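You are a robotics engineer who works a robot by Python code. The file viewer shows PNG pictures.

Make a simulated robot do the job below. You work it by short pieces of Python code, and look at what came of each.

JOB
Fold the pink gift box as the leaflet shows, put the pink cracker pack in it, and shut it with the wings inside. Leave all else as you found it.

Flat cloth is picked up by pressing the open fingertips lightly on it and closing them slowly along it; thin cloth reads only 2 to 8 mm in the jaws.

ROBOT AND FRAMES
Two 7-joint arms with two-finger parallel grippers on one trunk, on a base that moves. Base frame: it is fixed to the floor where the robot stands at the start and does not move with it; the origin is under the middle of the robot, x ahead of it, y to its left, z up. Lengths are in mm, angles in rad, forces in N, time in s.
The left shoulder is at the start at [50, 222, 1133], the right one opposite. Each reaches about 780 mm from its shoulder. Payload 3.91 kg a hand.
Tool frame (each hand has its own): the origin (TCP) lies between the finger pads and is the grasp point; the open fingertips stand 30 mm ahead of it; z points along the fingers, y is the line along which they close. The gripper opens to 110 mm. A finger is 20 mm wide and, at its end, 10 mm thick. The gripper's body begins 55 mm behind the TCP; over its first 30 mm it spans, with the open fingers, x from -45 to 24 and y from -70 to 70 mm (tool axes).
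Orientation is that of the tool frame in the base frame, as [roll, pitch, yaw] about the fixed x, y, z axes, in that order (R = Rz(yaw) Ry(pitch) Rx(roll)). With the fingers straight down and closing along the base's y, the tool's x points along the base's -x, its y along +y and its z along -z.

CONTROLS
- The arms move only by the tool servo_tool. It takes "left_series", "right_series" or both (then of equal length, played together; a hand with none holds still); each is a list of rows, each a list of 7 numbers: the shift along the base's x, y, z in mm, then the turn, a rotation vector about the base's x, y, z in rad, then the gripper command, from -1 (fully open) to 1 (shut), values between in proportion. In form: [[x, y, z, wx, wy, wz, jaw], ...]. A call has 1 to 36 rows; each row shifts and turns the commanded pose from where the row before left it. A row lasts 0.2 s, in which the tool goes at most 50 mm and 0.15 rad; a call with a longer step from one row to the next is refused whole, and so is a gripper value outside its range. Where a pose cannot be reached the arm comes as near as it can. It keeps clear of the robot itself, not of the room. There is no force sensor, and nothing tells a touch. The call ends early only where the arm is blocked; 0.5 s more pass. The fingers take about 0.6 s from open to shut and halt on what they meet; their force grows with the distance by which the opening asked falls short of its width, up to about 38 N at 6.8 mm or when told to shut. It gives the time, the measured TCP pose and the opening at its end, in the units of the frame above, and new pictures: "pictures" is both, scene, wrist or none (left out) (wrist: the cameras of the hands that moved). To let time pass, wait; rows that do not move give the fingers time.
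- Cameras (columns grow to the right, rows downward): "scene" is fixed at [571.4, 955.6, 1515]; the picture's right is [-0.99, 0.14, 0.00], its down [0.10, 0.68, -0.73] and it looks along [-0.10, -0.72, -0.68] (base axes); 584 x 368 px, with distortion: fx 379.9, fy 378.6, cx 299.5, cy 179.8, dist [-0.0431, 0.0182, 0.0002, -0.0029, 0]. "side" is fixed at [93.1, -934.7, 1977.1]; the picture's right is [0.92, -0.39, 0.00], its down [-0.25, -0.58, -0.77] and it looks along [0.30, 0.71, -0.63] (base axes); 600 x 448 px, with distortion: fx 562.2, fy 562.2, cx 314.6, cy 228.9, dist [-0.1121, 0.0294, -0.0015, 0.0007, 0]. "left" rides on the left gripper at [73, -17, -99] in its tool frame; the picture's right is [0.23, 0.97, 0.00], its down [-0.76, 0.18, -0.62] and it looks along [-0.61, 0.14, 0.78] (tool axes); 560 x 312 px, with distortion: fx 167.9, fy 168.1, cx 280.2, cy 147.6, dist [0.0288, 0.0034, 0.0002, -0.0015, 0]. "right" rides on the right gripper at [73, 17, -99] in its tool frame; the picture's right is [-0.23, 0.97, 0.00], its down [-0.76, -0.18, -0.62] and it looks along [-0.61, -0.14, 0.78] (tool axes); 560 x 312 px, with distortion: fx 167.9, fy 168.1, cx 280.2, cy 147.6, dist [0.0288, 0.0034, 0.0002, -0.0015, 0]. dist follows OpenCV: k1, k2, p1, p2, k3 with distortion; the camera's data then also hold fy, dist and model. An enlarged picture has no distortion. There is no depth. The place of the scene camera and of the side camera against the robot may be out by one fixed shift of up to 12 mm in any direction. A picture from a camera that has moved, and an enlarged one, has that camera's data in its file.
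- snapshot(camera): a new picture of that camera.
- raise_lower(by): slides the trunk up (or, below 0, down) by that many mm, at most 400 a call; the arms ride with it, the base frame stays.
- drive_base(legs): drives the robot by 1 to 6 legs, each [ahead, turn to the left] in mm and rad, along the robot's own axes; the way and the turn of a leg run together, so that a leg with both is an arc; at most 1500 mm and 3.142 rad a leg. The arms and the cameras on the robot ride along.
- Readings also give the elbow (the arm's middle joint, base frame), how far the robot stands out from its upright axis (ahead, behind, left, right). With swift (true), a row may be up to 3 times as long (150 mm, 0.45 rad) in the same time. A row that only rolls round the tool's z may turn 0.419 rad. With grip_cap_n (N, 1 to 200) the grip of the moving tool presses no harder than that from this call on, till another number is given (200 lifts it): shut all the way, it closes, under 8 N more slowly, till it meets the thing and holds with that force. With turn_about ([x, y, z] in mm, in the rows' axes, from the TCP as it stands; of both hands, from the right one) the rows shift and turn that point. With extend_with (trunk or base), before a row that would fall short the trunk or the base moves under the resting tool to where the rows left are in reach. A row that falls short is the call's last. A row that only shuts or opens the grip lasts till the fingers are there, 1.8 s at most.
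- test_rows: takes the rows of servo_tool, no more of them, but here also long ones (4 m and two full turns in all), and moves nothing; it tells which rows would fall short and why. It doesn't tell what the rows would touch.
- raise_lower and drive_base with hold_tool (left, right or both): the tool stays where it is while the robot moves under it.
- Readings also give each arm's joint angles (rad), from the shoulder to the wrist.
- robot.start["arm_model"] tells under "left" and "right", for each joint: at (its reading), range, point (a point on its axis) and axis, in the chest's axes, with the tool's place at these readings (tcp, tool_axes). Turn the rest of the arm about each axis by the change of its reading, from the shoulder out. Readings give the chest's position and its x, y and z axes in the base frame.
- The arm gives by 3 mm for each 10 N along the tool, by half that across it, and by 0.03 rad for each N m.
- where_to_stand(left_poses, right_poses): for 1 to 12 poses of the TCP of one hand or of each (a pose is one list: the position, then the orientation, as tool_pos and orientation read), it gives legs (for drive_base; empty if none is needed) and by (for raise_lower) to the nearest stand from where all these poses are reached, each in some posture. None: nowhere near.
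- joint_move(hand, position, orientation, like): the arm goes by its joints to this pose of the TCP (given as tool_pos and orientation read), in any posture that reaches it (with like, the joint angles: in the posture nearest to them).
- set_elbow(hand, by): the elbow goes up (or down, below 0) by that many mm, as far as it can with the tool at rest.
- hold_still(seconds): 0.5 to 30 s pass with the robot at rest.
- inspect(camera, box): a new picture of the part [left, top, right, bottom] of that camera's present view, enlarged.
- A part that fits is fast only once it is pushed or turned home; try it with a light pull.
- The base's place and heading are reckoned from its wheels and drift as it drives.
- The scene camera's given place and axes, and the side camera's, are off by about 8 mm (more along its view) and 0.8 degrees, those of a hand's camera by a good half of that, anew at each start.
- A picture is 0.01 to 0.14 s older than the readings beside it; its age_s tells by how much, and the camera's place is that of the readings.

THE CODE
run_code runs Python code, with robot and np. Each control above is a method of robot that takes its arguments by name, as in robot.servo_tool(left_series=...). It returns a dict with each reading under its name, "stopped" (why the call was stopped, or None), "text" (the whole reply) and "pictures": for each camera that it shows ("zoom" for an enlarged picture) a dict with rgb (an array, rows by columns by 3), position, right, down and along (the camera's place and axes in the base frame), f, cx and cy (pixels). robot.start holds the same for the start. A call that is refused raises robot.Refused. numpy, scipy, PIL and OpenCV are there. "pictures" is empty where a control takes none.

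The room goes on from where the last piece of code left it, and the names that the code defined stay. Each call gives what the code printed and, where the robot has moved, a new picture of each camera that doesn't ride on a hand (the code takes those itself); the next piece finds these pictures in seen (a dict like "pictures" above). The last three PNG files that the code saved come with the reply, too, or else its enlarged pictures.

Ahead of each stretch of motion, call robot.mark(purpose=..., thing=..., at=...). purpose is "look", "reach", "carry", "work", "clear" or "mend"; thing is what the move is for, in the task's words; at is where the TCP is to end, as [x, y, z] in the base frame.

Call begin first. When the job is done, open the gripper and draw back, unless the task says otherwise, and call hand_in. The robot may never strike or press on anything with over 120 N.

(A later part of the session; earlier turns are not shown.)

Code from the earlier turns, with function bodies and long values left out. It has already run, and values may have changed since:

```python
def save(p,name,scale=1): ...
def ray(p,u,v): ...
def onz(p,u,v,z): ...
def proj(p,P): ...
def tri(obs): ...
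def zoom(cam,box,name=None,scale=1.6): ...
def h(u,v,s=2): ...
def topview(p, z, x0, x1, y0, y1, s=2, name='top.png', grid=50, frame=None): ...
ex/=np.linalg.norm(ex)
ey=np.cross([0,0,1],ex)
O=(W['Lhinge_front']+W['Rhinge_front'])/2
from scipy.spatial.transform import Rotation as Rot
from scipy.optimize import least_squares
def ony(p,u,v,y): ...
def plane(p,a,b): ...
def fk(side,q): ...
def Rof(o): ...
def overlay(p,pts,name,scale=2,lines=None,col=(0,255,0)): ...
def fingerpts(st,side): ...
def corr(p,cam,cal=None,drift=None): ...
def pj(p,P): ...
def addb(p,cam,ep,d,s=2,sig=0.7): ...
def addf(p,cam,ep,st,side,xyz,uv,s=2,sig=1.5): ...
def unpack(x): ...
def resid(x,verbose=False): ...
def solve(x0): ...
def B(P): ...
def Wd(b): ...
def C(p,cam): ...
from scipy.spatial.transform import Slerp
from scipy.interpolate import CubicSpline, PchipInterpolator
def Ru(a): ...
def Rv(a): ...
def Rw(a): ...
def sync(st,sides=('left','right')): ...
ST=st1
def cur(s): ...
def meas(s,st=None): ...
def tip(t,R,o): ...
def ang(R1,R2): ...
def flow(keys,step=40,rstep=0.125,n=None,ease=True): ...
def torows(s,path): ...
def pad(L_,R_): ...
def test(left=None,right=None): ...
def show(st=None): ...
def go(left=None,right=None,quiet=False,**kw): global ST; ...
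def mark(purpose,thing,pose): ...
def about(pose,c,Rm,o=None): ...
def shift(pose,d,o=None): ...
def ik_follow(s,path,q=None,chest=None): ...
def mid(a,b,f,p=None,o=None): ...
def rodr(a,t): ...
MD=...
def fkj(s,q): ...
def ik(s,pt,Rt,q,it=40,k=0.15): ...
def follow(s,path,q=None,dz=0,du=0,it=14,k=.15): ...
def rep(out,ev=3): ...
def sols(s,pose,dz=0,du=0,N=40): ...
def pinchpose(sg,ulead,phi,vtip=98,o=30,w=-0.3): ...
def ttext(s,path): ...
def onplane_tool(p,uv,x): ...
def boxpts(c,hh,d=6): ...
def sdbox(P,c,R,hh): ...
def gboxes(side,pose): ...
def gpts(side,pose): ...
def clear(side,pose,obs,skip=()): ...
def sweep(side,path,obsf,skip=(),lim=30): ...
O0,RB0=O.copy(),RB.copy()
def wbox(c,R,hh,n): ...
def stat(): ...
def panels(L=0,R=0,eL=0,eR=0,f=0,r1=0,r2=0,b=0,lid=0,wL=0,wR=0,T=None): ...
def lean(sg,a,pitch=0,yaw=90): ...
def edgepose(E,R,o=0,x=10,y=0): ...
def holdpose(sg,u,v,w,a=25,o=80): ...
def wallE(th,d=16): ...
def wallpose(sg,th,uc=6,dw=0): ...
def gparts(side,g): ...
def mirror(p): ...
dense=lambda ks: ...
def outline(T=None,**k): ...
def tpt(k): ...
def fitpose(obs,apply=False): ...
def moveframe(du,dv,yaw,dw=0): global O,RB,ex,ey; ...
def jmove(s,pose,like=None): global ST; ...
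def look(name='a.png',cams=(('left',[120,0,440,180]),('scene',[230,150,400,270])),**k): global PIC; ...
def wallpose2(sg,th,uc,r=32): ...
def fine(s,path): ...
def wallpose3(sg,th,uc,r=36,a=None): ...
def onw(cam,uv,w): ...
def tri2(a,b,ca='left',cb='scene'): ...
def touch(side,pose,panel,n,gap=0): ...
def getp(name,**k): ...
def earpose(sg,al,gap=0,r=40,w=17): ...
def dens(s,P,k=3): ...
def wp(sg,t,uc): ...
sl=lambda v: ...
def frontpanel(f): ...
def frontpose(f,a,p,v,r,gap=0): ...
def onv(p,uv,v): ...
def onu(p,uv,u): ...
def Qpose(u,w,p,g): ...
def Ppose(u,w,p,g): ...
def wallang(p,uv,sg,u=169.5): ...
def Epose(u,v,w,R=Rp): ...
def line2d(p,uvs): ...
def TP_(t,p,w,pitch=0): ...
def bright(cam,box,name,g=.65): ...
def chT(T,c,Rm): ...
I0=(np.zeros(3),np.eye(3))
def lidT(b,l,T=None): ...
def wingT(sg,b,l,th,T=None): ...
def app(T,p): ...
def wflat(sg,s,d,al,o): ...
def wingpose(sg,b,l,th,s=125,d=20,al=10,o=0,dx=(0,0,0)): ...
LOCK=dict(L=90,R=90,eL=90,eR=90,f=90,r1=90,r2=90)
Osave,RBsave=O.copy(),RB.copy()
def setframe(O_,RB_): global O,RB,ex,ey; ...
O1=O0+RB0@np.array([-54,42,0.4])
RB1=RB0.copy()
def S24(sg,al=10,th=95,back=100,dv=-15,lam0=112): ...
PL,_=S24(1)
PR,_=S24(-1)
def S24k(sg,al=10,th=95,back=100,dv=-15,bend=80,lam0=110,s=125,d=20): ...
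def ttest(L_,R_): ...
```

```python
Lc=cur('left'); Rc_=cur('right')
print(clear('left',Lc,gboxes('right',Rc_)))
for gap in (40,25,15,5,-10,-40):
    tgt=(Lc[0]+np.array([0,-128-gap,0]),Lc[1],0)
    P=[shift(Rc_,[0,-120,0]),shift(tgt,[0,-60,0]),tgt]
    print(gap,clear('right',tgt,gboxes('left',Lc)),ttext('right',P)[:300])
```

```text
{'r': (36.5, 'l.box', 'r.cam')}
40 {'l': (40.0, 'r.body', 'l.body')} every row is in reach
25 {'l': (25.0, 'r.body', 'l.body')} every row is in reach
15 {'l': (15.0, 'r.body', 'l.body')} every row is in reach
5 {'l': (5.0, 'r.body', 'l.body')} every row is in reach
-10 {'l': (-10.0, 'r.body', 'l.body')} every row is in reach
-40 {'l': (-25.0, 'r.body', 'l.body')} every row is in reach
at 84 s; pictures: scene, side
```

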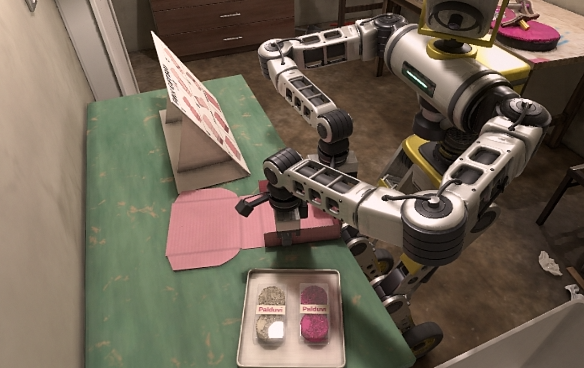

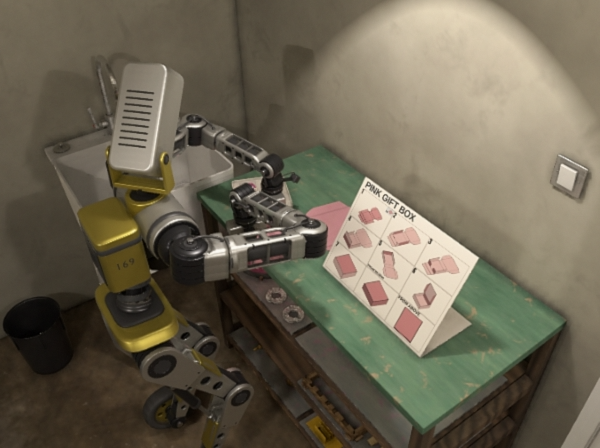

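```python
setframe(Osave,RBsave)
Rgrip=cur('right'); Rgrip=(Rgrip[0],Rgrip[1],0)      # right hand in blank coords
print(np.round(Rgrip[0],1),np.round(Rgrip[1],3))
setframe(O1,RB1)
Ta=(B(Osave),RB.T@RBsave); yaw0=np.degrees(np.arctan2(Ta[1][1,0],Ta[1][0,0])); print(Ta[0],yaw0)
def sm(x): x=np.clip(x,0,1); return x*x*(3-2*x)
TILT=18
def Tbox(ft,fy): return (Ta[0]*(1-fy)+np.array([0,0,4*min(1,2*ft)]),Rw(yaw0*(1-fy))@Rv(-TILT*ft))
L0=cur('left'); L0=(L0[0],L0[1],24)
Rst=lean(1,65,15)
Lw=tip([256,152,72],Rst,0)
keys=[L0,shift(L0,[0,2,52]),mid(L0,Lw,.3,p=L0[0]+[30,70,85],o=14),mid(L0,Lw,.7,p=Lw[0]+[-35,15,25],o=4),Lw]
PL=flow(keys,rstep=.14); n=len(PL); print(n)
TS=[Tbox(sm((i-4)/9),sm((i-6)/9)) for i in range(n)]
PR=[app(T,Rgrip) for T in TS]
sweep('left',PL,lambda i:panels(T=TS[i],**LOCK)+stat()+gboxes('right',PR[i]))
sweep('left',PL[2:],lambda i:panels(T=TS[i+2],**LOCK)+stat()+gboxes('right',PR[i+2]))
sweep('right',PR,stat())
rep(follow('left',PL),4); rep(follow('right',PR),4)
print(ttest(PL,PR))
# box panels against the tray/leaflet
for i in range(4,n,2):
    d={}
    for c,R,hh,nm in panels(T=TS[i],**LOCK):
        P=c+boxpts(np.zeros(3),hh,8)@R.T
        for c2,R2,h2,m in stat()[1:5]:
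            x=sdbox(P,c2,R2,h2).min()
            if x<d.get(m,(1e9,))[0]: d[m]=(round(x,1),nm)
    print(i,d)
```

```text
[  0.5 -32.   40. ] [[-0.  1.  0.]
 [ 1.  0.  0.]
 [ 0.  0. -1.]]
[-0.1  0.1  0. ] -12.658675542025259
16
left {'wallL': (10.9, 'l.tip', 'wallL', 0), 'wingL': (27.0, 'l.tip', 'wingL', 15)}
left {'wallL': (28.6, 'l.tip', 'wallL', 0), 'wingL': (27.0, 'l.tip', 'wingL', 13)}
right {'table': (14.0, 'r.tip', 'table', 0)}
0 [1.57, 0.52, -1.72, 1.67, -1.58, 1.42, 0.94] err 0.0 elbow [  4.8 308.7 293.7] margin 0.58
4 [1.64, 0.82, -1.63, 1.83, -1.58, 1.26, 0.49] err 0.0 elbow [-46.  382.9 309.1] margin 0.68
8 [1.46, 1.07, -1.51, 1.71, -1.33, 0.96, -0.4] err 0.0 elbow [-103.4  430.5  279.7] margin 0.8
12 [1.21, 0.98, -1.31, 1.31, -0.84, 1.03, -1.4] err 0.0 elbow [-90.7 415.2 237.2] margin 0.98
15 [1.14, 0.76, -1.2, 0.93, -0.69, 1.28, -1.88] err 0.0 elbow [-52.7 370.1 206.7] margin 0.72
0 [1.47, 0.24, -1.71, 1.98, -1.73, 1.47, 0.4] err 0.0 elbow [  25.6 -316.1  263.5] margin 0.54
4 [1.51, 0.23, -1.75, 1.98, -1.7, 1.42, 0.41] err 0.0 elbow [  27.1 -314.2  275.8] margin 0.54
8 [1.57, 0.18, -1.8, 2.05, -1.79, 1.43, 0.52] err 0.0 elbow [  29.8 -300.1  292.9] margin 0.46
12 [1.63, 0.13, -1.89, 2.14, -1.95, 1.43, 0.56] err 0.0 elbow [  31.  -284.7  308.8] margin 0.37
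15 [1.63, 0.14, -1.89, 2.15, -1.98, 1.42, 0.51] err 0.0 elbow [  30.7 -288.2  309. ] margin 0.36
every row is in reach
4 {'tray': (np.float64(38.7), 'wingL'), 'packs': (np.float64(79.8), 'wingL'), 'leaflet': (np.float64(52.9), 'wingR'), 'leafbase': (np.float64(-2.6), 'wingR')}
6 {'tray': (np.float64(38.6), 'wingL'), 'packs': (np.float64(79.7), 'wingL'), 'leaflet': (np.float64(47.9), 'wingR'), 'leafbase': (np.float64(10.2), 'wingR')}
8 {'tray': (np.float64(35.2), 'wingL'), 'packs': (np.float64(71.3), 'wingL'), 'leaflet': (np.float64(42.7), 'wingR'), 'leafbase': (np.float64(40.9), 'wingR')}
10 {'tray': (np.float64(44.1), 'wingL'), 'packs': (np.float64(58.8), 'wingL'), 'leaflet': (np.float64(48.2), 'wingR'), 'leafbase': (np.float64(69.4), 'wingR')}
12 {'tray': (np.float64(58.7), 'wingL'), 'packs': (np.float64(53.9), 'wingL'), 'leaflet': (np.float64(60.9), 'wingR'), 'leafbase': (np.float64(92.3), 'wingR')}
14 {'tray': (np.float64(55.9), 'base'), 'packs': (np.float64(49.9), 'wingL'), 'leaflet': (np.float64(72.6), 'wingR'), 'leafbase': (np.float64(101.5), 'wingR')}
at 84 s; pictures: scene, side
```

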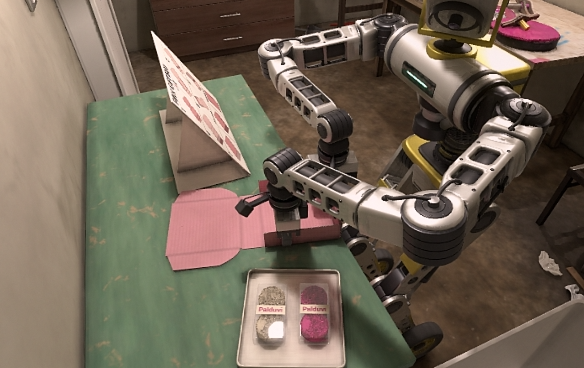

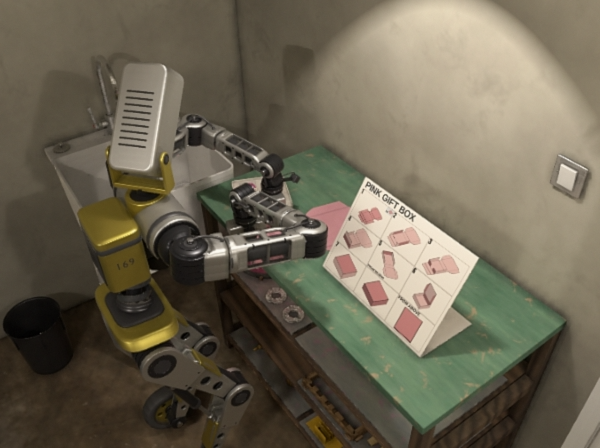

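```python
R0_=cur('right'); R0_=(R0_[0],R0_[1],0)
mark('reach','pink gift box, front wall',R0_)
go(left=[L0],right=[R0_],grip_cap_n=25,quiet=True); print(ST['right_opening'],ST['left_opening'])
if 3<ST['right_opening']<9:
    mark('carry','pink gift box, tip its rear up to get under the lid',PR[-1])
    go(left=PL,right=PR)
    look(cams=(('left',[100,0,460,312]),('scene',[150,130,360,290]),('right',[0,0,560,312])),T=TS[-1],**LOCK)
```

```text
6.2 24.1
left tip [255.8 152.   72.2] err [-0.2 -0.1  0.2] roterr(mrad) [ 1.7 -1.8  0.1] open 0.2 q [1.11, 0.75, -1.13, 0.93, -0.74, 1.3, -1.86] elbow [-52.5 368.4 202.3]
right tip [ -2.3 -32.   13.9] err [0.4 0.1 0.2] roterr(mrad) [-4.   2.6 -0.6] open 6.3 q [1.54, 0.16, -1.82, 2.15, -2.02, 1.52, 0.47] elbow [  29.4 -298.1  280.7]
t 89.4 chest [-315.4  -42.3  294.9] stopped None
at 89 s; pictures: scene, side, v0.png, v1.png, v2.png
```

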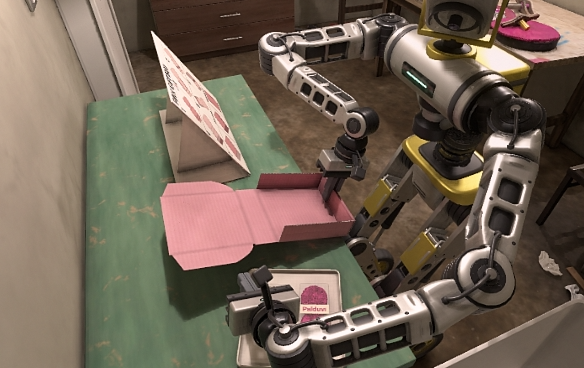

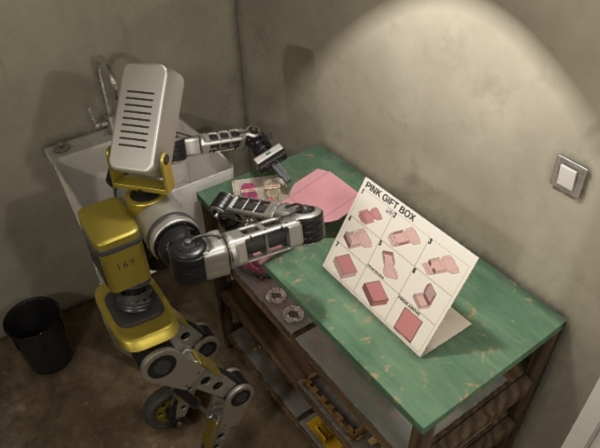

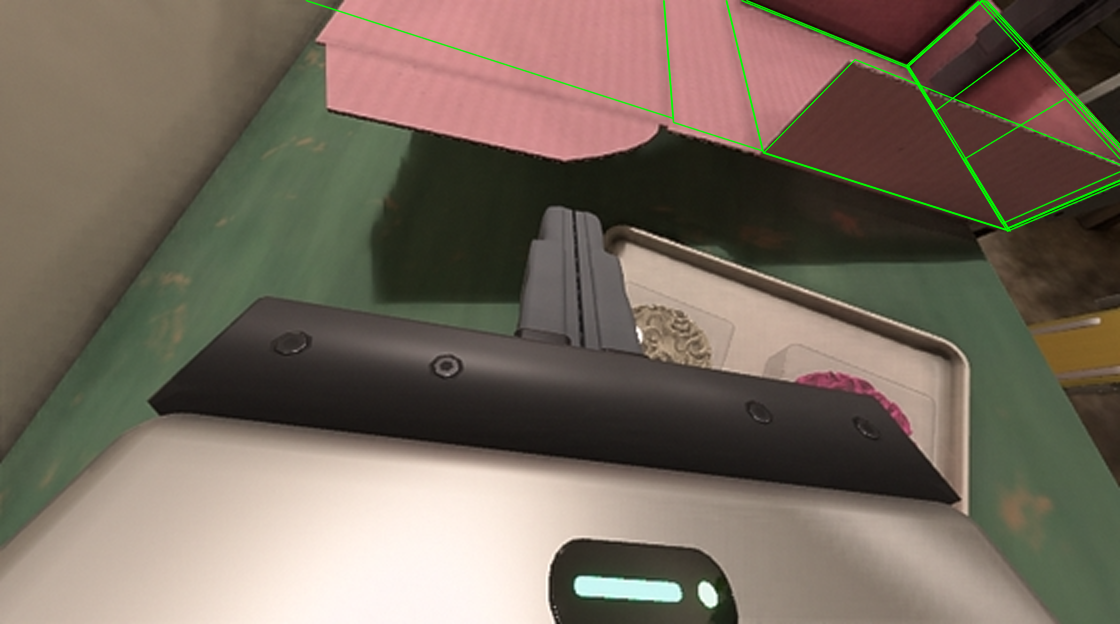

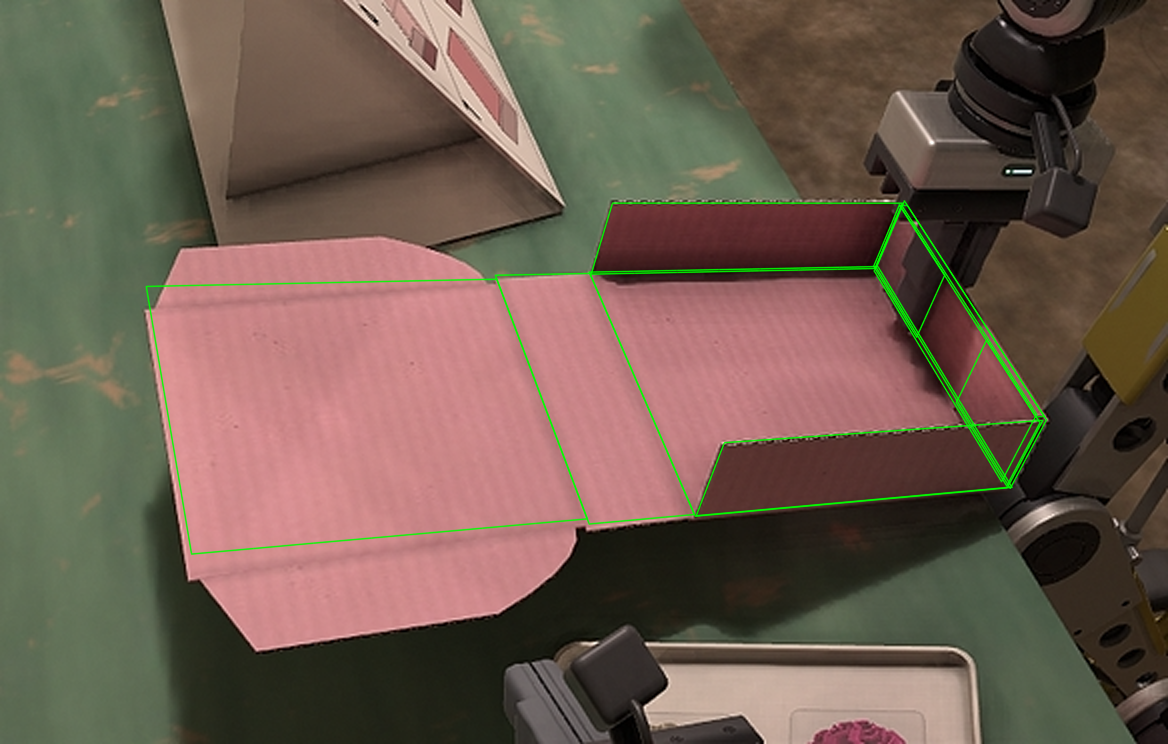

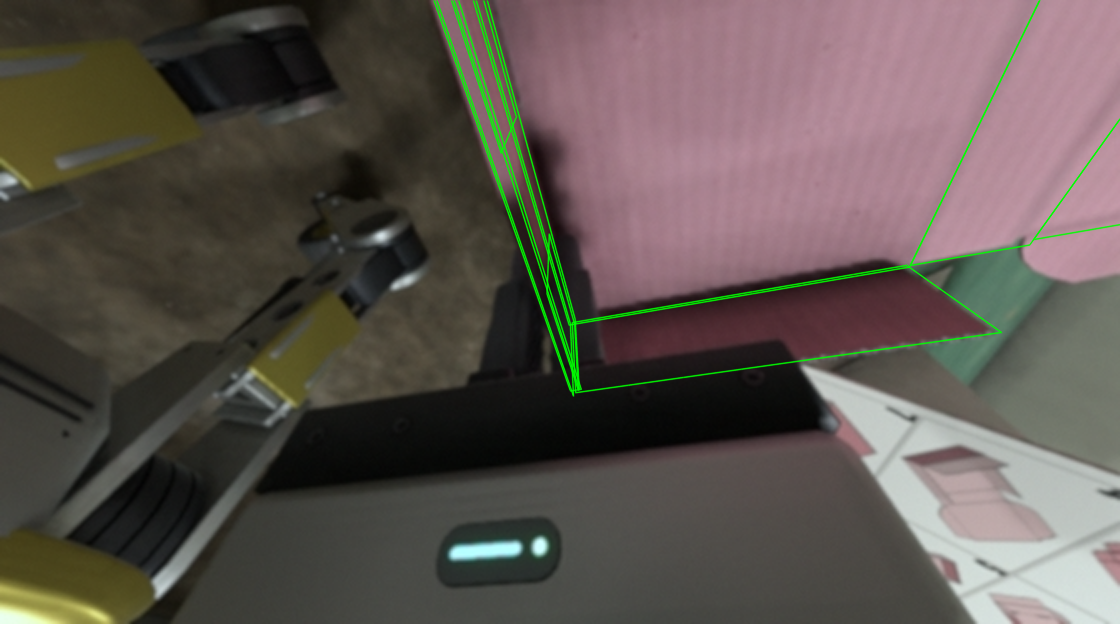

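```python
for nm,a,b in (('wing s50',(567,161),(498,613)),('wing s146',(328,108),(257,651)),('lid corner',(317,41),(188,579)),('wing root front',(326,43),(200,578)),('wall top rear',(853,62),(723,444))):
    X,e=tri2(a,b); print(nm,np.round(X,1),np.round(e,1),'blank',np.round((X-TS[-1][0])@TS[-1][1],1))
def stick(tilt,b,l,s,v,ln,pt,gap=0):
    T=Tbox(tilt/TILT,1); Tl=lidT(b,l,T); n_=Tl[1][:,2]
    p=tip(Tl[0]+Tl[1]@np.array([221+s,v,-30]),lean(1,ln,pt),0)
    pan=(Tl[0]+Tl[1]@np.array([304,0,-.75]),Tl[1],np.array([83,121,.75]),'lid')
    return touch('left',p,pan,-n_,gap),T
spec=[(18,-4,0,55,100,65,15,6),(17,0,0,55,84,65,15,0),(10,20,11,55,74,66,12,0),(2,43,24,55,68,68,6,0),(0,60,35,57,67,68,0,0),(0,74,43,60,67,66,0,0),(0,84,50,62,67,65,0,0)]
KK=[stick(*s) for s in spec]
for s,(p,T) in zip(spec,KK):
    print(s,np.round(p[0]+30*p[1][:,2],1),{k:v for k,v in clear('left',p,panels(T=T,b=s[1],lid=s[2],**LOCK)+stat()+gboxes('right',app(T,Rgrip))).items() if v[0]<30})
print(clear('right',Rgrip,[getp(n,b=84,lid=50) for n in('lid','wingL','wingR')]))
rep(follow('left',[k[0] for k in KK]),1)
```

```text
wing s50 [258.7 118.   78.2] [0.3 0.3] blank [269.  118.   -9.4]
wing s146 [352.5 119.6 103.6] [0.1 0.1] blank [366.  119.6 -14.2]
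lid corner [372.7  78.7 107.4] [0. 0.] blank [386.4  78.7 -16.8]
wing root front [368.2  79.6 107. ] [0. 0.] blank [382.   79.6 -15.8]
wall top rear [147.2  83.6  99.6] [0.2 0.2] blank [169.6  83.6  45.4]
(18, -4, 0, 55, 100, 65, 15, 6) [271.8 100.   53.1] {'lid': (24.9, 'l.tip', 'lid'), 'wingL': (5.2, 'l.finger', 'wingL'), 'packs': (15.7, 'l.box', 'packs')}
(17, 0, 0, 55, 84, 65, 15, 0) [273.2  84.   54.3] {'lid': (18.8, 'l.tip', 'lid'), 'wingL': (0.0, 'l.finger', 'wingL'), 'packs': (18.3, 'l.box', 'packs')}
(10, 20, 11, 55, 74, 66, 12, 0) [276.8  74.   67.2] {'lid': (16.2, 'l.finger', 'lid'), 'wingL': (-0.0, 'l.finger', 'wingL')}
(2, 43, 24, 55, 68, 68, 6, 0) [251.6  68.   83.3] {'lid': (9.2, 'l.finger', 'lid'), 'wingL': (0.0, 'l.finger', 'wingL')}
(0, 60, 35, 57, 67, 68, 0, 0) [204.5  67.  101. ] {'lid': (2.3, 'l.tip', 'lid'), 'wingL': (-0.0, 'l.finger', 'wingL')}
(0, 74, 43, 60, 67, 66, 0, 0) [169.5  67.  107.5] {'lid': (0.0, 'l.tip', 'lid'), 'wingL': (1.3, 'l.finger', 'wingL')}
(0, 84, 50, 62, 67, 65, 0, 0) [143.  67. 104.] {'lid': (0.0, 'l.tip', 'lid'), 'wingL': (2.8, 'l.tip', 'wingL')}
{'lid': (12.9, 'r.body', 'lid'), 'wingL': (30.6, 'r.cam', 'wingL'), 'wingR': (26.4, 'r.body', 'wingR')}
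0 [1.11, 0.63, -1.15, 0.88, -0.77, 1.22, -1.85] err 0.0 elbow [-34.6 338.  189.5] margin 0.78
1 [1.11, 0.61, -1.16, 0.9, -0.78, 1.19, -1.83] err 0.0 elbow [-31.7 333.3 188.7] margin 0.82
2 [1.14, 0.57, -1.17, 0.86, -0.77, 1.22, -1.77] err 0.0 elbow [-23.5 324.3 194.5] margin 0.78
3 [1.13, 0.65, -1.17, 1.01, -0.74, 1.21, -1.63] err 0.0 elbow [-35.2 343.1 196. ] margin 0.8
4 [1.11, 0.8, -1.18, 1.3, -0.72, 1.14, -1.44] err 0.0 elbow [-62.5 379.1 202.8] margin 0.87
5 [1.1, 0.91, -1.2, 1.51, -0.75, 1.05, -1.36] err 0.0 elbow [-85.2 403.2 211.5] margin 0.95
6 [1.07, 0.99, -1.21, 1.65, -0.77, 1.0, -1.33] err 0.0 elbow [-102.6  417.2  215.2] margin 0.87
at 89 s; pictures: none, as the robot has not moved
```

```python
def spl(keys,tk,N=None):
    "poses at rows 1..tk[-1] through keys at row numbers tk (keys[0] at row 0)"
    tk=np.array(tk,float); P=PchipInterpolator(tk,np.array([k[0] for k in keys])); S=Slerp(tk,Rot.from_matrix([k[1] for k in keys]))
    return [(P(x),S(x).as_matrix(),float(np.interp(x,tk,[k[2] for k in keys]))) for x in np.arange(1,int(tk[-1])+1)]
kL=[cur('left'),shift(KK[0][0],[-6,6,-4]),shift(KK[1][0],[-3,0,0])]+[k[0] for k in KK[2:]]
tk=[0,2.5,4,6,8,10,12,14]
PL=spl(kL,tk)
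tl=PchipInterpolator(tk,[18,18,17,10,2,0,0,0]); TS=[Tbox(float(tl(i))/TILT,1) for i in range(1,15)]
PR=[app(T,Rgrip) for T in TS]
sweep('left',dens('left',PL[:3]),panels(T=TS[0],b=-5,**LOCK)+stat()); sweep('left',PL,stat()+gboxes('right',Rgrip))
print([round(float(np.linalg.norm(b[0]-a[0]))) for a,b in zip([cur('left')]+PL,PL)], ttest(PL,PR))
```

```text
left {'lid': (23.4, 'l.tip', 'lid', 8), 'wingL': (4.3, 'l.finger', 'wingL', 8), 'tray': (25.5, 'l.tip', 'tray', 5), 'packs': (12.6, 'l.box', 'packs', 7)}
left {'tray': (25.5, 'l.tip', 'tray', 1), 'packs': (12.6, 'l.box', 'packs', 2)}
[25, 20, 17, 14, 9, 8, 11, 18, 24, 25, 19, 17, 14, 13] every row is in reach
at 89 s; pictures: scene, side
```

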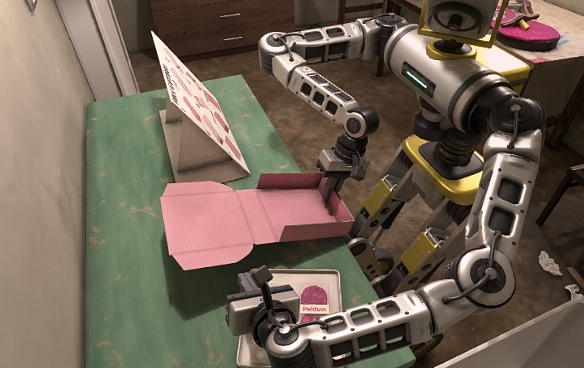

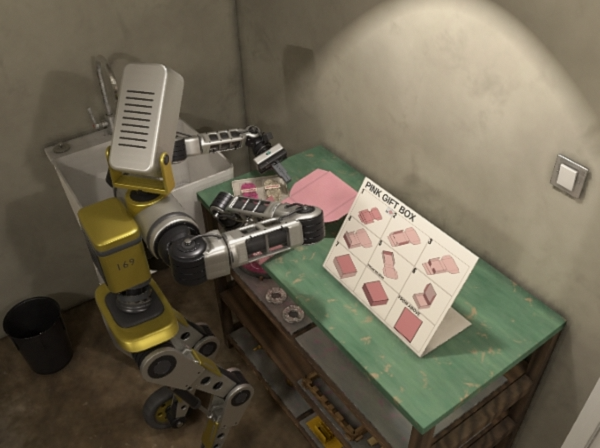

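```python
mark('work','back wall and lid of the gift box, fold up',PL[-1])
go(left=PL,right=PR)
look(cams=(('left',[100,0,460,312]),('scene',[200,130,400,290]),('right',[0,0,560,312])),b=84,lid=50,**LOCK)
```

```text
left tip [143.2  67.3 104.2] err [0.  0.3 0.2] roterr(mrad) [-0.5  1.1  8.7] open 0.2 q [1.12, 1.0, -1.27, 1.65, -0.73, 0.97, -1.34] elbow [-103.9  419.8  221.1]
right tip [  1.  -31.1  10.3] err [0.5 0.9 0.3] roterr(mrad) [-0.   0.6  7.4] open 6.3 q [1.49, 0.23, -1.71, 1.96, -1.7, 1.45, 0.15] elbow [  26.1 -317.7  264.6]
t 92.6 chest [-315.2  -42.   293.9] stopped None
at 93 s; pictures: scene, side, v0.png, v1.png, v2.png
```

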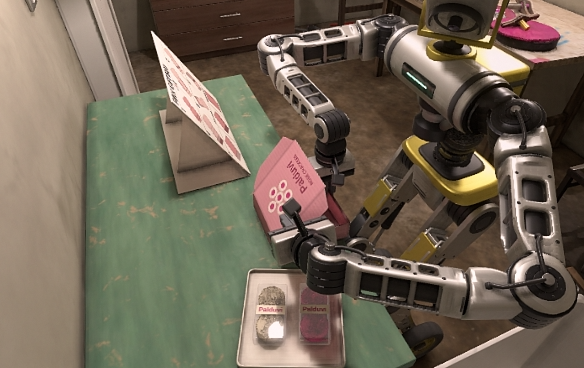

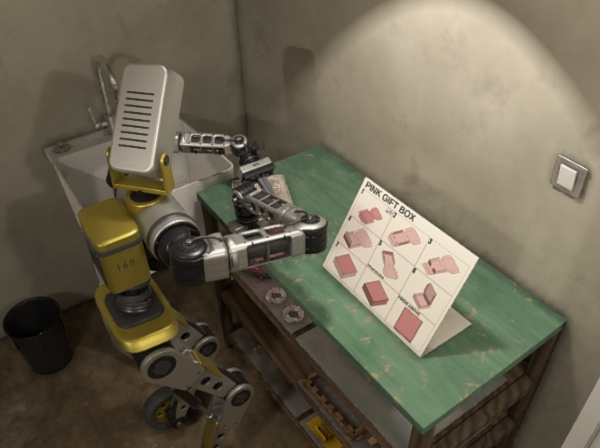

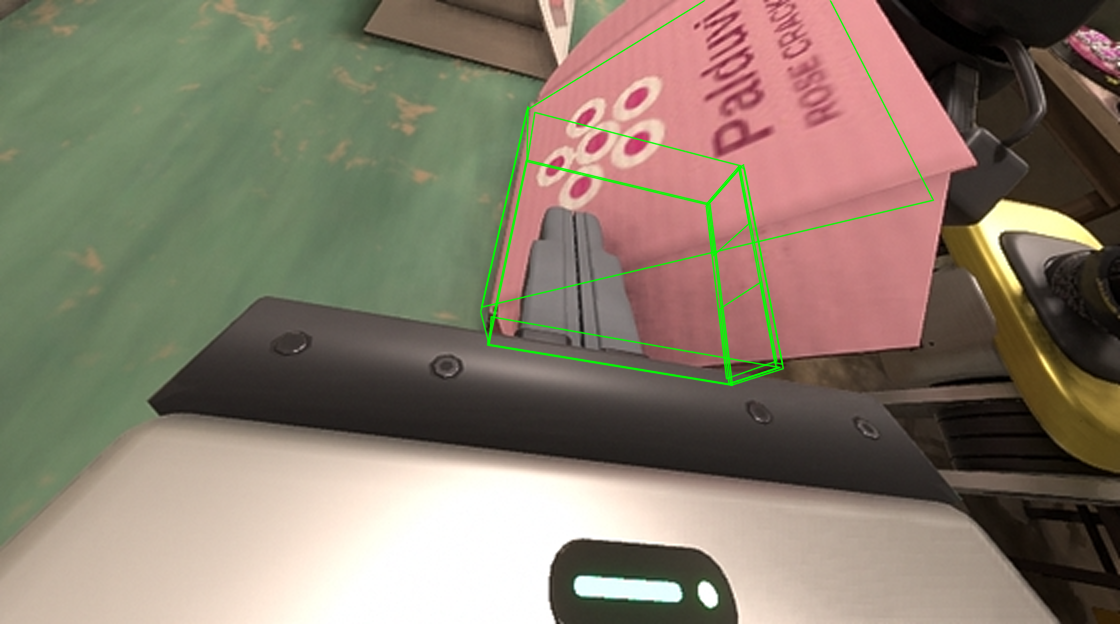

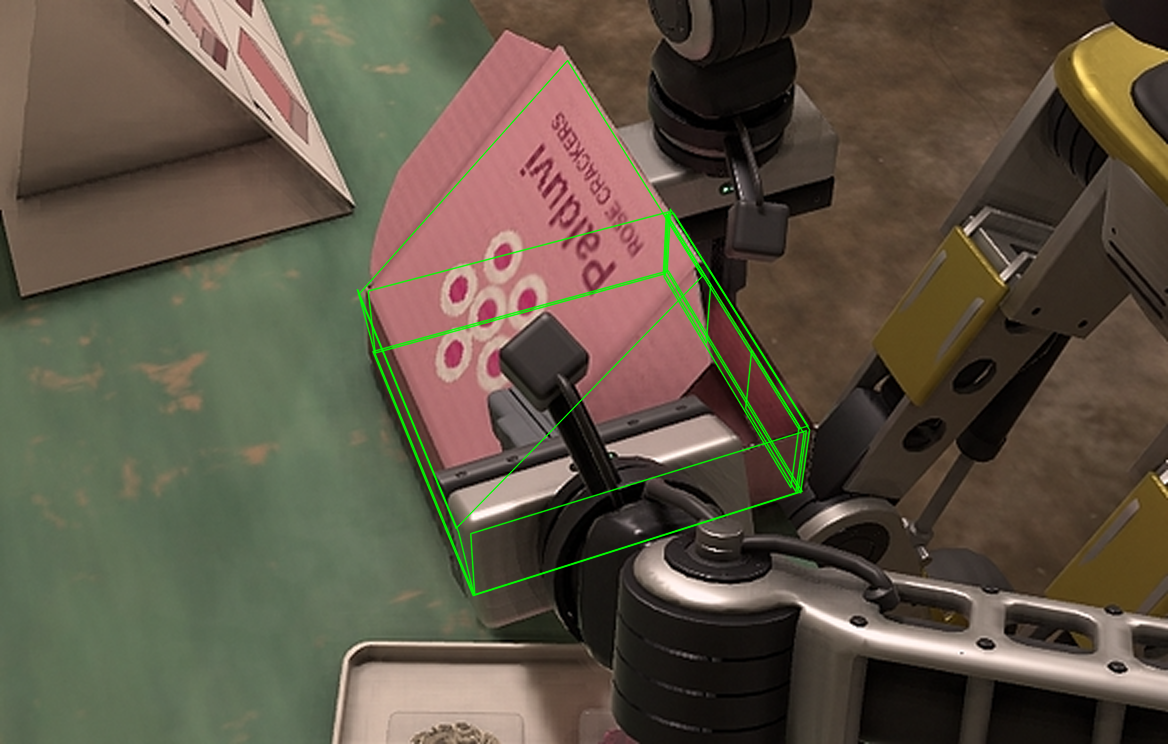

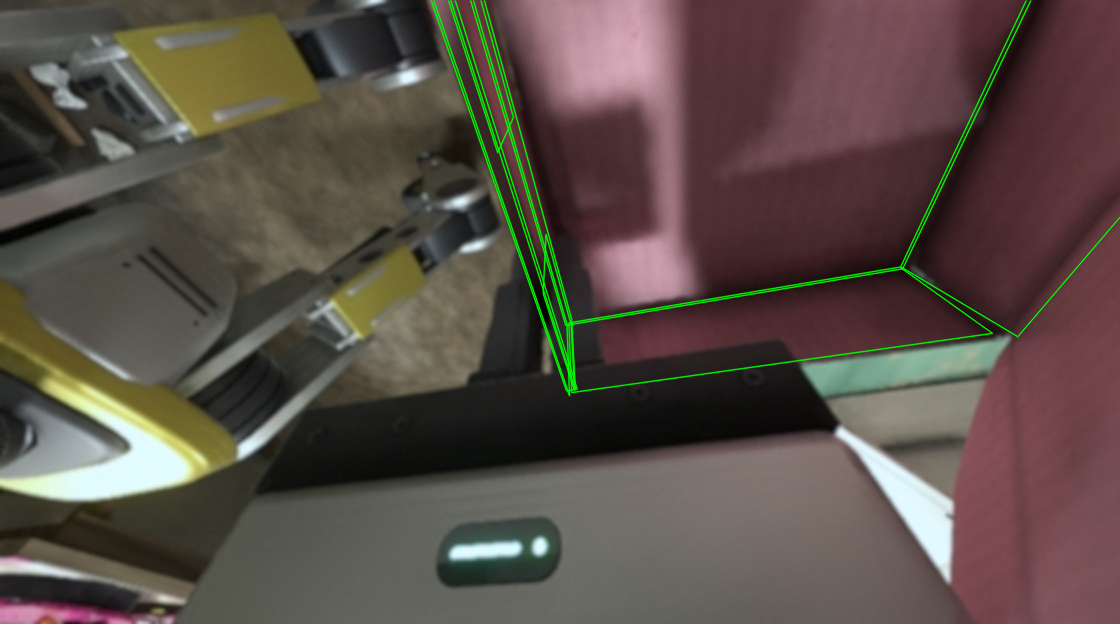

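```python
def fitlid(obs,x0,free=None):
    "obs: (cam, blank point, uv@2x, part) part: 0 lid, +1/-1 wing ; x=(b,l,thL,thR,du,dv,yaw)"
    x0=np.array(list(x0)+[0]*(7-len(x0)),float); free=free or [0,1]
    def full(y): x=x0.copy(); x[free]=y; return x
    def f(y):
        x=full(y); T=(np.array([x[4],x[5],0]),Rw(x[6])); r=[]
        for c,X,uv,part in obs:
            Tt=T if part is None else lidT(x[0],x[1],T) if part==0 else wingT(part,x[0],x[1],x[2] if part>0 else x[3],T)
            r.append(pj(PIC[c],Wd(Tt[0]+Tt[1]@np.array(X,float)))[0]-np.array(h(*uv)))
        return np.concatenate(r)
    r=least_squares(f,x0[free],loss='soft_l1'); print('b,l,thL,thR,du,dv,yaw',np.round(full(r.x),1).tolist(),'res',np.round(r.fun,1).tolist()); return full(r.x)
fitlid([('scene',[387,-80,-1.5],(561,46),0),('left',[387,80,-1.5],(975,163),0),('right',[221,-82,0],(1010,337),0),('scene',[366,-120,-1.5],(505,31),-1),('left',[366,120,-1.5],(921,346),1)],(84,50,0,0),[0,1,2,3])
pk=bright('scene',[235,260,355,368],'a.png')
```

```text
b,l,thL,thR,du,dv,yaw [93.7, 35.3, 2.9, -1.8, 0.0, 0.0, 0.0] res [-0.5, -1.2, -0.0, 0.4, -8.6, 0.1, 0.3, -0.7, -5.2, -0.2]
at 93 s; pictures: a.png
```

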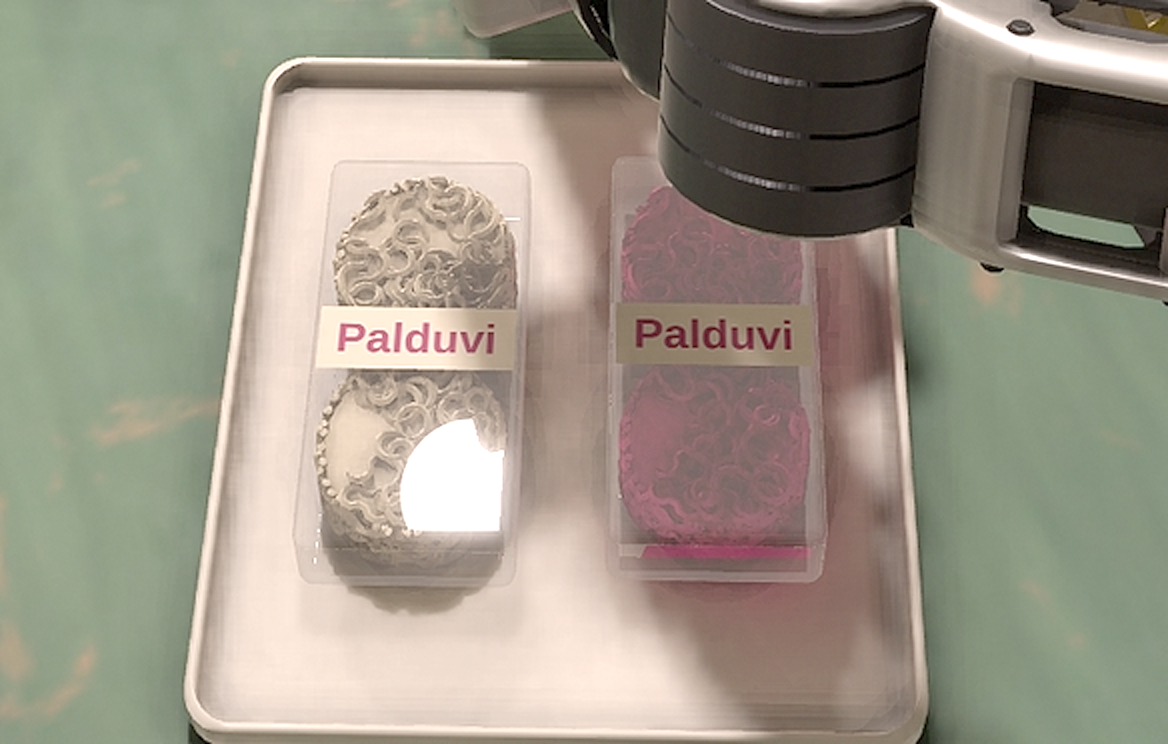

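```python
fitlid([('scene',[387,-80,-1.5],(561,46),0),('left',[387,80,-1.5],(975,163),0)],(86,45,0,0),[1])
def pw(p,uv,w): return B(onz(p,*h(*uv),O[2]+w))
for w in (26,30):
    Q=np.array([pw(pk,uv,w) for uv in((619,304),(816,303),(818,364),(617,364),(613,157),(608,545),(824,545),(333,160),(529,162),(519,547),(295,546))]); print(w,np.round(Q[:,:2],1).tolist())
print('bottom',[np.round(pw(pk,uv,1),1).tolist() for uv in((612,581),(820,582))])
print('rim',[np.round(pw(pk,uv,15),1).tolist() for uv in((897,240),(925,680))])
Q=np.array([pw(pk,uv,30) for uv in((619,304),(816,303),(818,364),(617,364))]); pc=Q.mean(0); dx=(Q[0]+Q[3]-Q[1]-Q[2])/2; print(pc,np.degrees(np.arctan2(dx[1],dx[0])),np.linalg.norm(dx))
```

```text
b,l,thL,thR,du,dv,yaw [86.0, 43.7, 0.0, 0.0, 0.0, 0.0, 0.0] res [-5.4, 1.1, -12.8, 0.1]
26 [[166.2, 218.2], [114.7, 237.7], [121.7, 254.4], [173.2, 234.6], [150.9, 174.3], [193.5, 280.3], [141.1, 300.5], [227.6, 145.7], [174.4, 167.0], [215.3, 272.4], [269.4, 251.2]]
30 [[167.0, 220.2], [115.8, 239.6], [122.8, 256.2], [173.9, 236.5], [151.8, 176.5], [194.1, 281.9], [142.1, 302.0], [228.0, 148.2], [175.2, 169.3], [215.8, 274.1], [269.6, 253.0]]
bottom [[191.9, 279.4, 1.0], [140.2, 299.7, 1.0]]
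rim [[81.5, 223.0, 15.0], [128.9, 337.1, 15.0]]
[144.9 238.1  30. ] -20.953301252010505 54.761739836725035
at 93 s; pictures: none, as the robot has not moved
```

```python
print('FR scene',onv(PIC['scene'],(561,46),-80.3).round(1),'FL left',onv(PIC['left'],(975,163),80.3).round(1))
print('wingR s146',onv(PIC['scene'],(505,31),-120).round(1),'wingL s146',onv(PIC['left'],(921,346),120).round(1))
print('hinge R cam',onv(PIC['right'],(1010,337),-82).round(1),'hinge scene',onv(PIC['scene'],(366,290),-82).round(1))
for b,l in((86,43.7),(84,50),(93.7,35.3)):
    T=lidT(b,l); print(b,l,(T[0]+T[1]@np.array([387,80,-1.5])).round(1),(T[0]+T[1]@np.array([221,80,-1.5])).round(1))
z1=bright('scene',[250,135,330,235],'a.png',.8)
z2=bright('right',[420,90,560,260],'b.png',.6)
z3=bright('left',[250,0,380,150],'c.png',.8)
```

```text
FR scene [ 62.9 -80.3 177.5] FL left [ 64.2  80.3 179.6]
wingR s146 [  77.9 -120.   162.9] wingL s146 [ 73.5 120.  162.4]
hinge R cam [171.5 -82.   50.2] hinge scene [170.6 -82.   48.3]
86 43.7 [ 68.6  80.  177.8] [174.6  80.   50.1]
84 50 [ 61.   80.  169.4] [176.3  80.   50. ]
93.7 35.3 [ 63.4  80.  179.1] [167.8  80.   50.1]
at 93 s; pictures: a.png, b.png, c.png
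```

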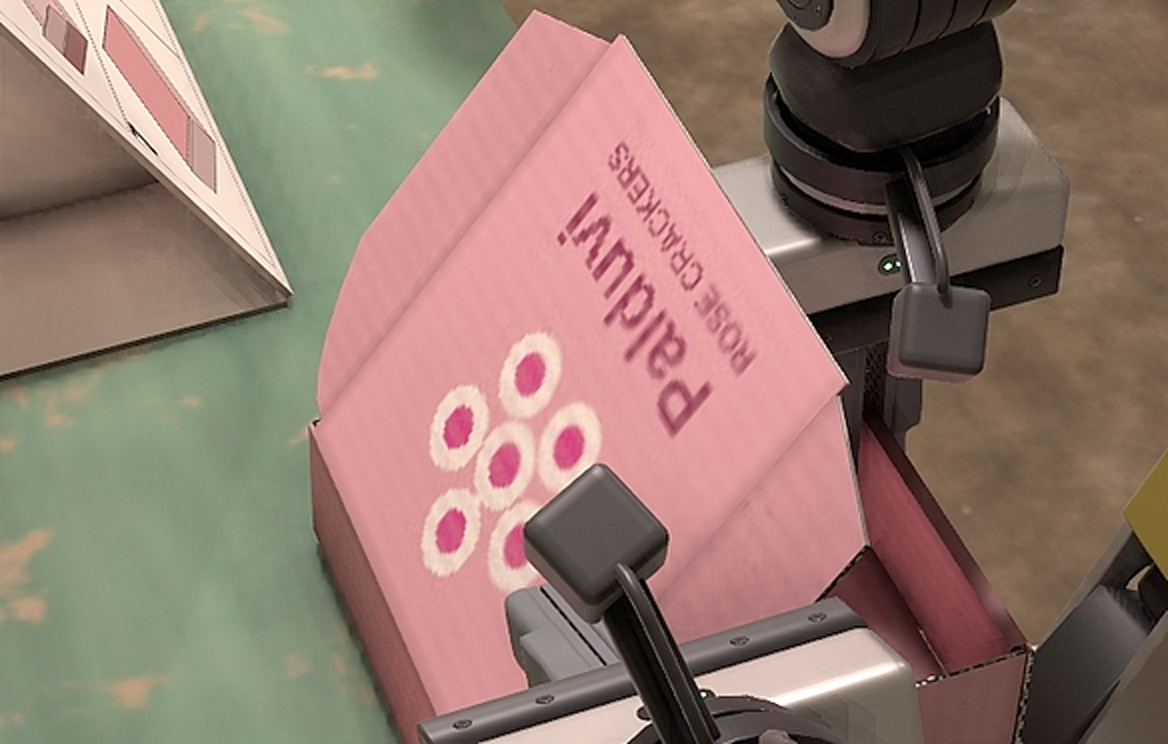

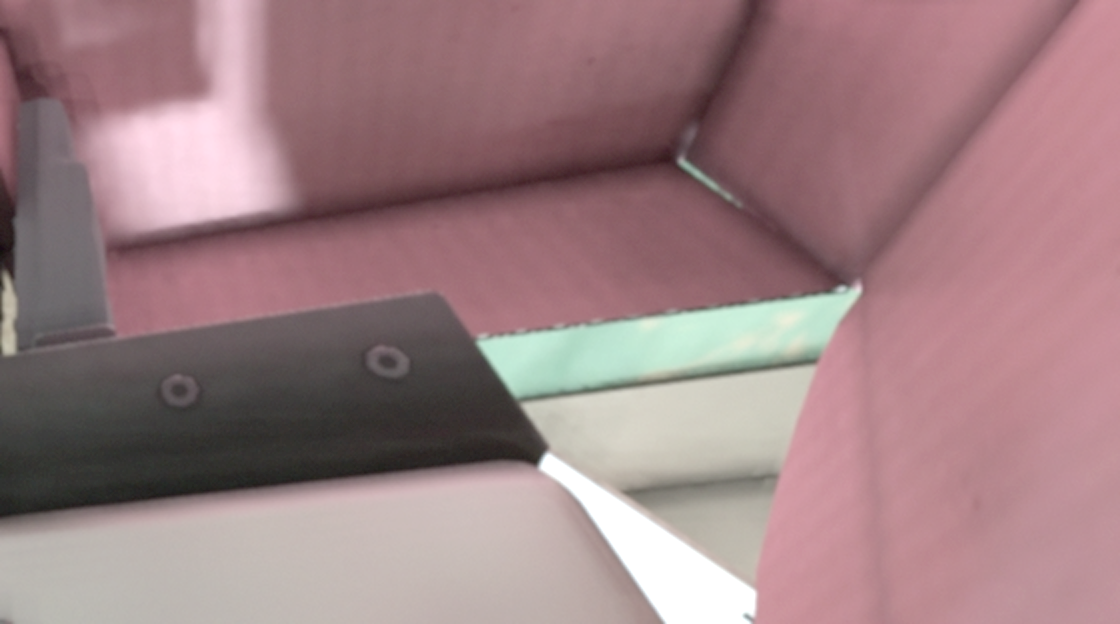

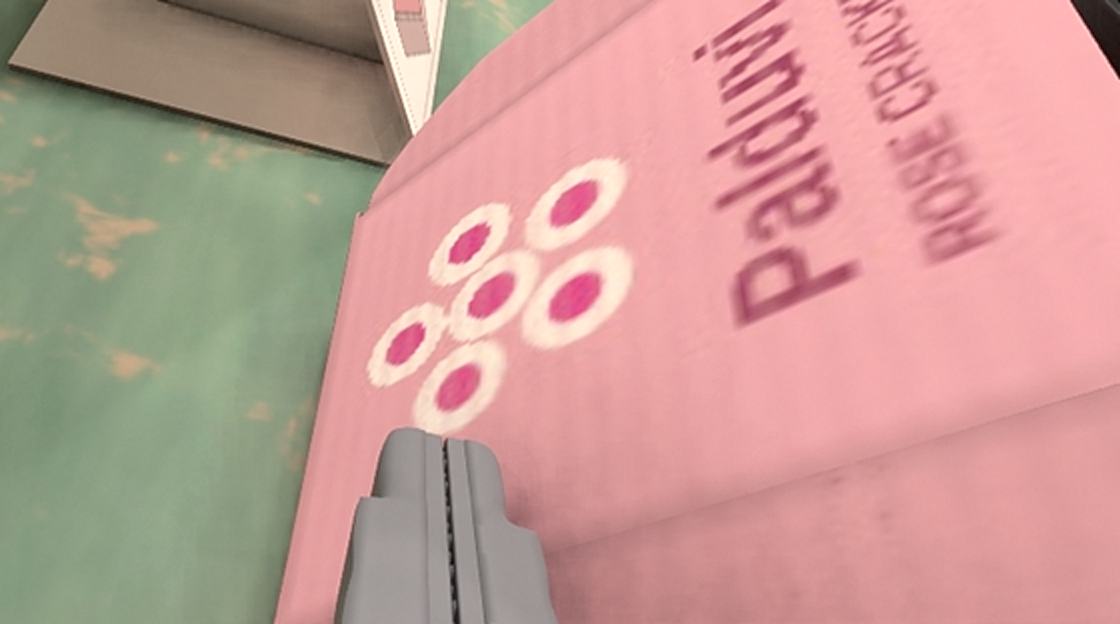

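```python
Lc=cur('left'); t0=Lc[0]+30*Lc[1][:,2]
best=min(((np.linalg.norm(stick(0,90,39.8,s,67,65,0,g)[0][0]-Lc[0]),s,g) for s in np.arange(54,68,1.) for g in np.arange(-3,2,.5))); print(best)
_,s0,g0=best
K=[Lc]+[stick(0,b,l,s0,v,ln,0,g0)[0] for b,l,v,ln in((80,55,67,65),(70,66,67,65),(60,69,67,65),(49,54,68,65),(43,34,78,63))]
K.append(tip([250,112,104],lean(1,58,0),0))
K.append(tip([240,165,108],lean(1,42,0,86),16))
Rp=lean(1,0,0,69); Lh=tip([145,238,64],Rp,68)
K.append(tip([190,222,95],lean(1,18,0,77),48)); K.append(Lh)
tk=[0,1.5,3,4.5,6.3,8.3,10.3,13,17,21]
PL=spl(K,tk)
for k in K: print(np.round(k[0]+30*k[1][:,2],1))
print([round(float(np.linalg.norm(b[0]-a[0]))) for a,b in zip([Lc]+PL,PL)],[round(ang(a[1],b[1]),2) for a,b in zip([Lc]+PL,PL)])
for b,l in((45,33),(43,20)): sweep('left',PL[10:],panels(b=b,lid=l,**LOCK)+stat()+gboxes('right',Rgrip))
for b,l in((80,55),(70,66),(76,60)): print(clear('right',Rgrip,[getp(n,b=b,lid=l) for n in('lid','wingL','wingR')]))
print(ttext('left',PL)); rep(follow('left',PL),4)
```

```text
(np.float64(0.34556638956313407), np.float64(59.0), np.float64(-0.5))
[143.  67. 104.]
[147.3  67.  100.4]
[154.9  67.   97.6]
[169.3  67.   97.5]
[202.9  68.   97.7]
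[240.7  78.   86.6]
[250. 112. 104.]
[240. 165. 108.]
[190. 222.  95.]
[145. 238.  64.]
[4, 4, 6, 9, 14, 20, 21, 21, 14, 23, 19, 20, 17, 17, 19, 19, 15, 13, 13, 14, 15] [np.float64(0.0), np.float64(0.0), np.float64(0.0), np.float64(0.0), np.float64(0.0), np.float64(0.0), np.float64(0.01), np.float64(0.02), np.float64(0.04), np.float64(0.04), np.float64(0.09), np.float64(0.11), np.float64(0.11), np.float64(0.11), np.float64(0.11), np.float64(0.11), np.float64(0.11), np.float64(0.09), np.float64(0.09), np.float64(0.09), np.float64(0.09)]
left {'wingL': (12.5, 'l.tip', 'wingL', 0)}
left {'wingL': (0.7, 'l.tip', 'wingL', 0)}
{'lid': (12.5, 'r.body', 'lid'), 'wingL': (32.0, 'r.cam', 'wingL'), 'wingR': (26.2, 'r.body', 'wingR')}
{'lid': (14.2, 'r.body', 'lid'), 'wingL': (38.3, 'r.cam', 'wingL'), 'wingR': (27.2, 'r.body', 'wingR')}
{'lid': (11.8, 'r.body', 'lid'), 'wingL': (33.4, 'r.cam', 'wingL'), 'wingR': (25.8, 'r.body', 'wingR')}
every row is in reach
0 [1.11, 0.99, -1.27, 1.63, -0.73, 0.98, -1.35] err 0.0 elbow [-99.3 417.3 220. ] margin 0.88
4 [1.14, 0.9, -1.27, 1.47, -0.73, 1.05, -1.39] err 0.0 elbow [-78.1 399.4 215.1] margin 0.96
8 [1.24, 0.69, -1.29, 1.04, -0.76, 1.25, -1.47] err 0.0 elbow [-32.6 353.4 221. ] margin 0.75
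12 [1.44, 0.79, -1.4, 1.09, -0.98, 1.39, -1.4] err 0.0 elbow [-41.4 376.7 267.6] margin 0.62
16 [1.59, 0.95, -1.56, 1.44, -1.29, 1.45, -1.32] err 0.0 elbow [-73.  408.9 297.5] margin 0.56
20 [1.68, 0.98, -1.75, 1.72, -1.52, 1.48, -1.2] err 0.0 elbow [-81.4 415.2 310.1] margin 0.53
at 93 s; pictures: scene, side
```

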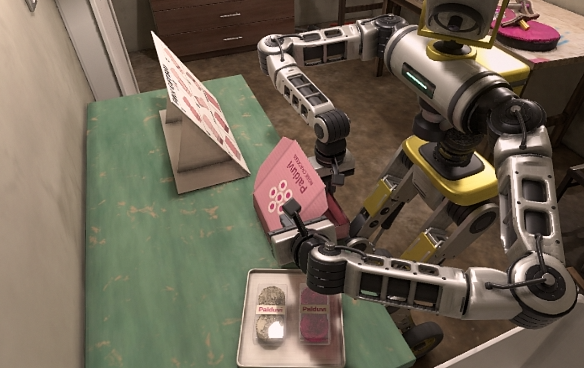

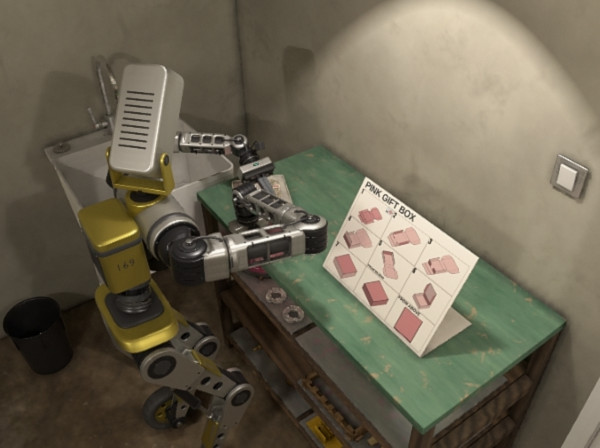

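```python
mark('reach','pink cracker pack (easing the lid back on the way)',Lh)
go(left=PL)
look(cams=(('left',[150,20,410,200]),('scene',[180,130,380,290]),('right',[280,0,560,312])),b=45,lid=30,**LOCK)
```

```text
left tip [144.4 238.1  63.5] err [-0.7 -0.1 -0.5] roterr(mrad) [ 6.  -4.   1.5] open 68.2 q [1.56, 0.99, -1.61, 1.72, -1.59, 1.53, -1.2] elbow [-81.5 412.8 294.4]
right tip [  1.4 -31.2  10. ] err [1.  0.8 0. ] roterr(mrad) [ 1.   1.6 -1.6] open 6.3 q [1.48, 0.24, -1.72, 1.95, -1.71, 1.44, 0.16] elbow [  24.  -317.8  272.2]
t 97.3 chest [-315.1  -42.4  297.6] stopped None
at 97 s; pictures: scene, side, v0.png, v1.png, v2.png
```

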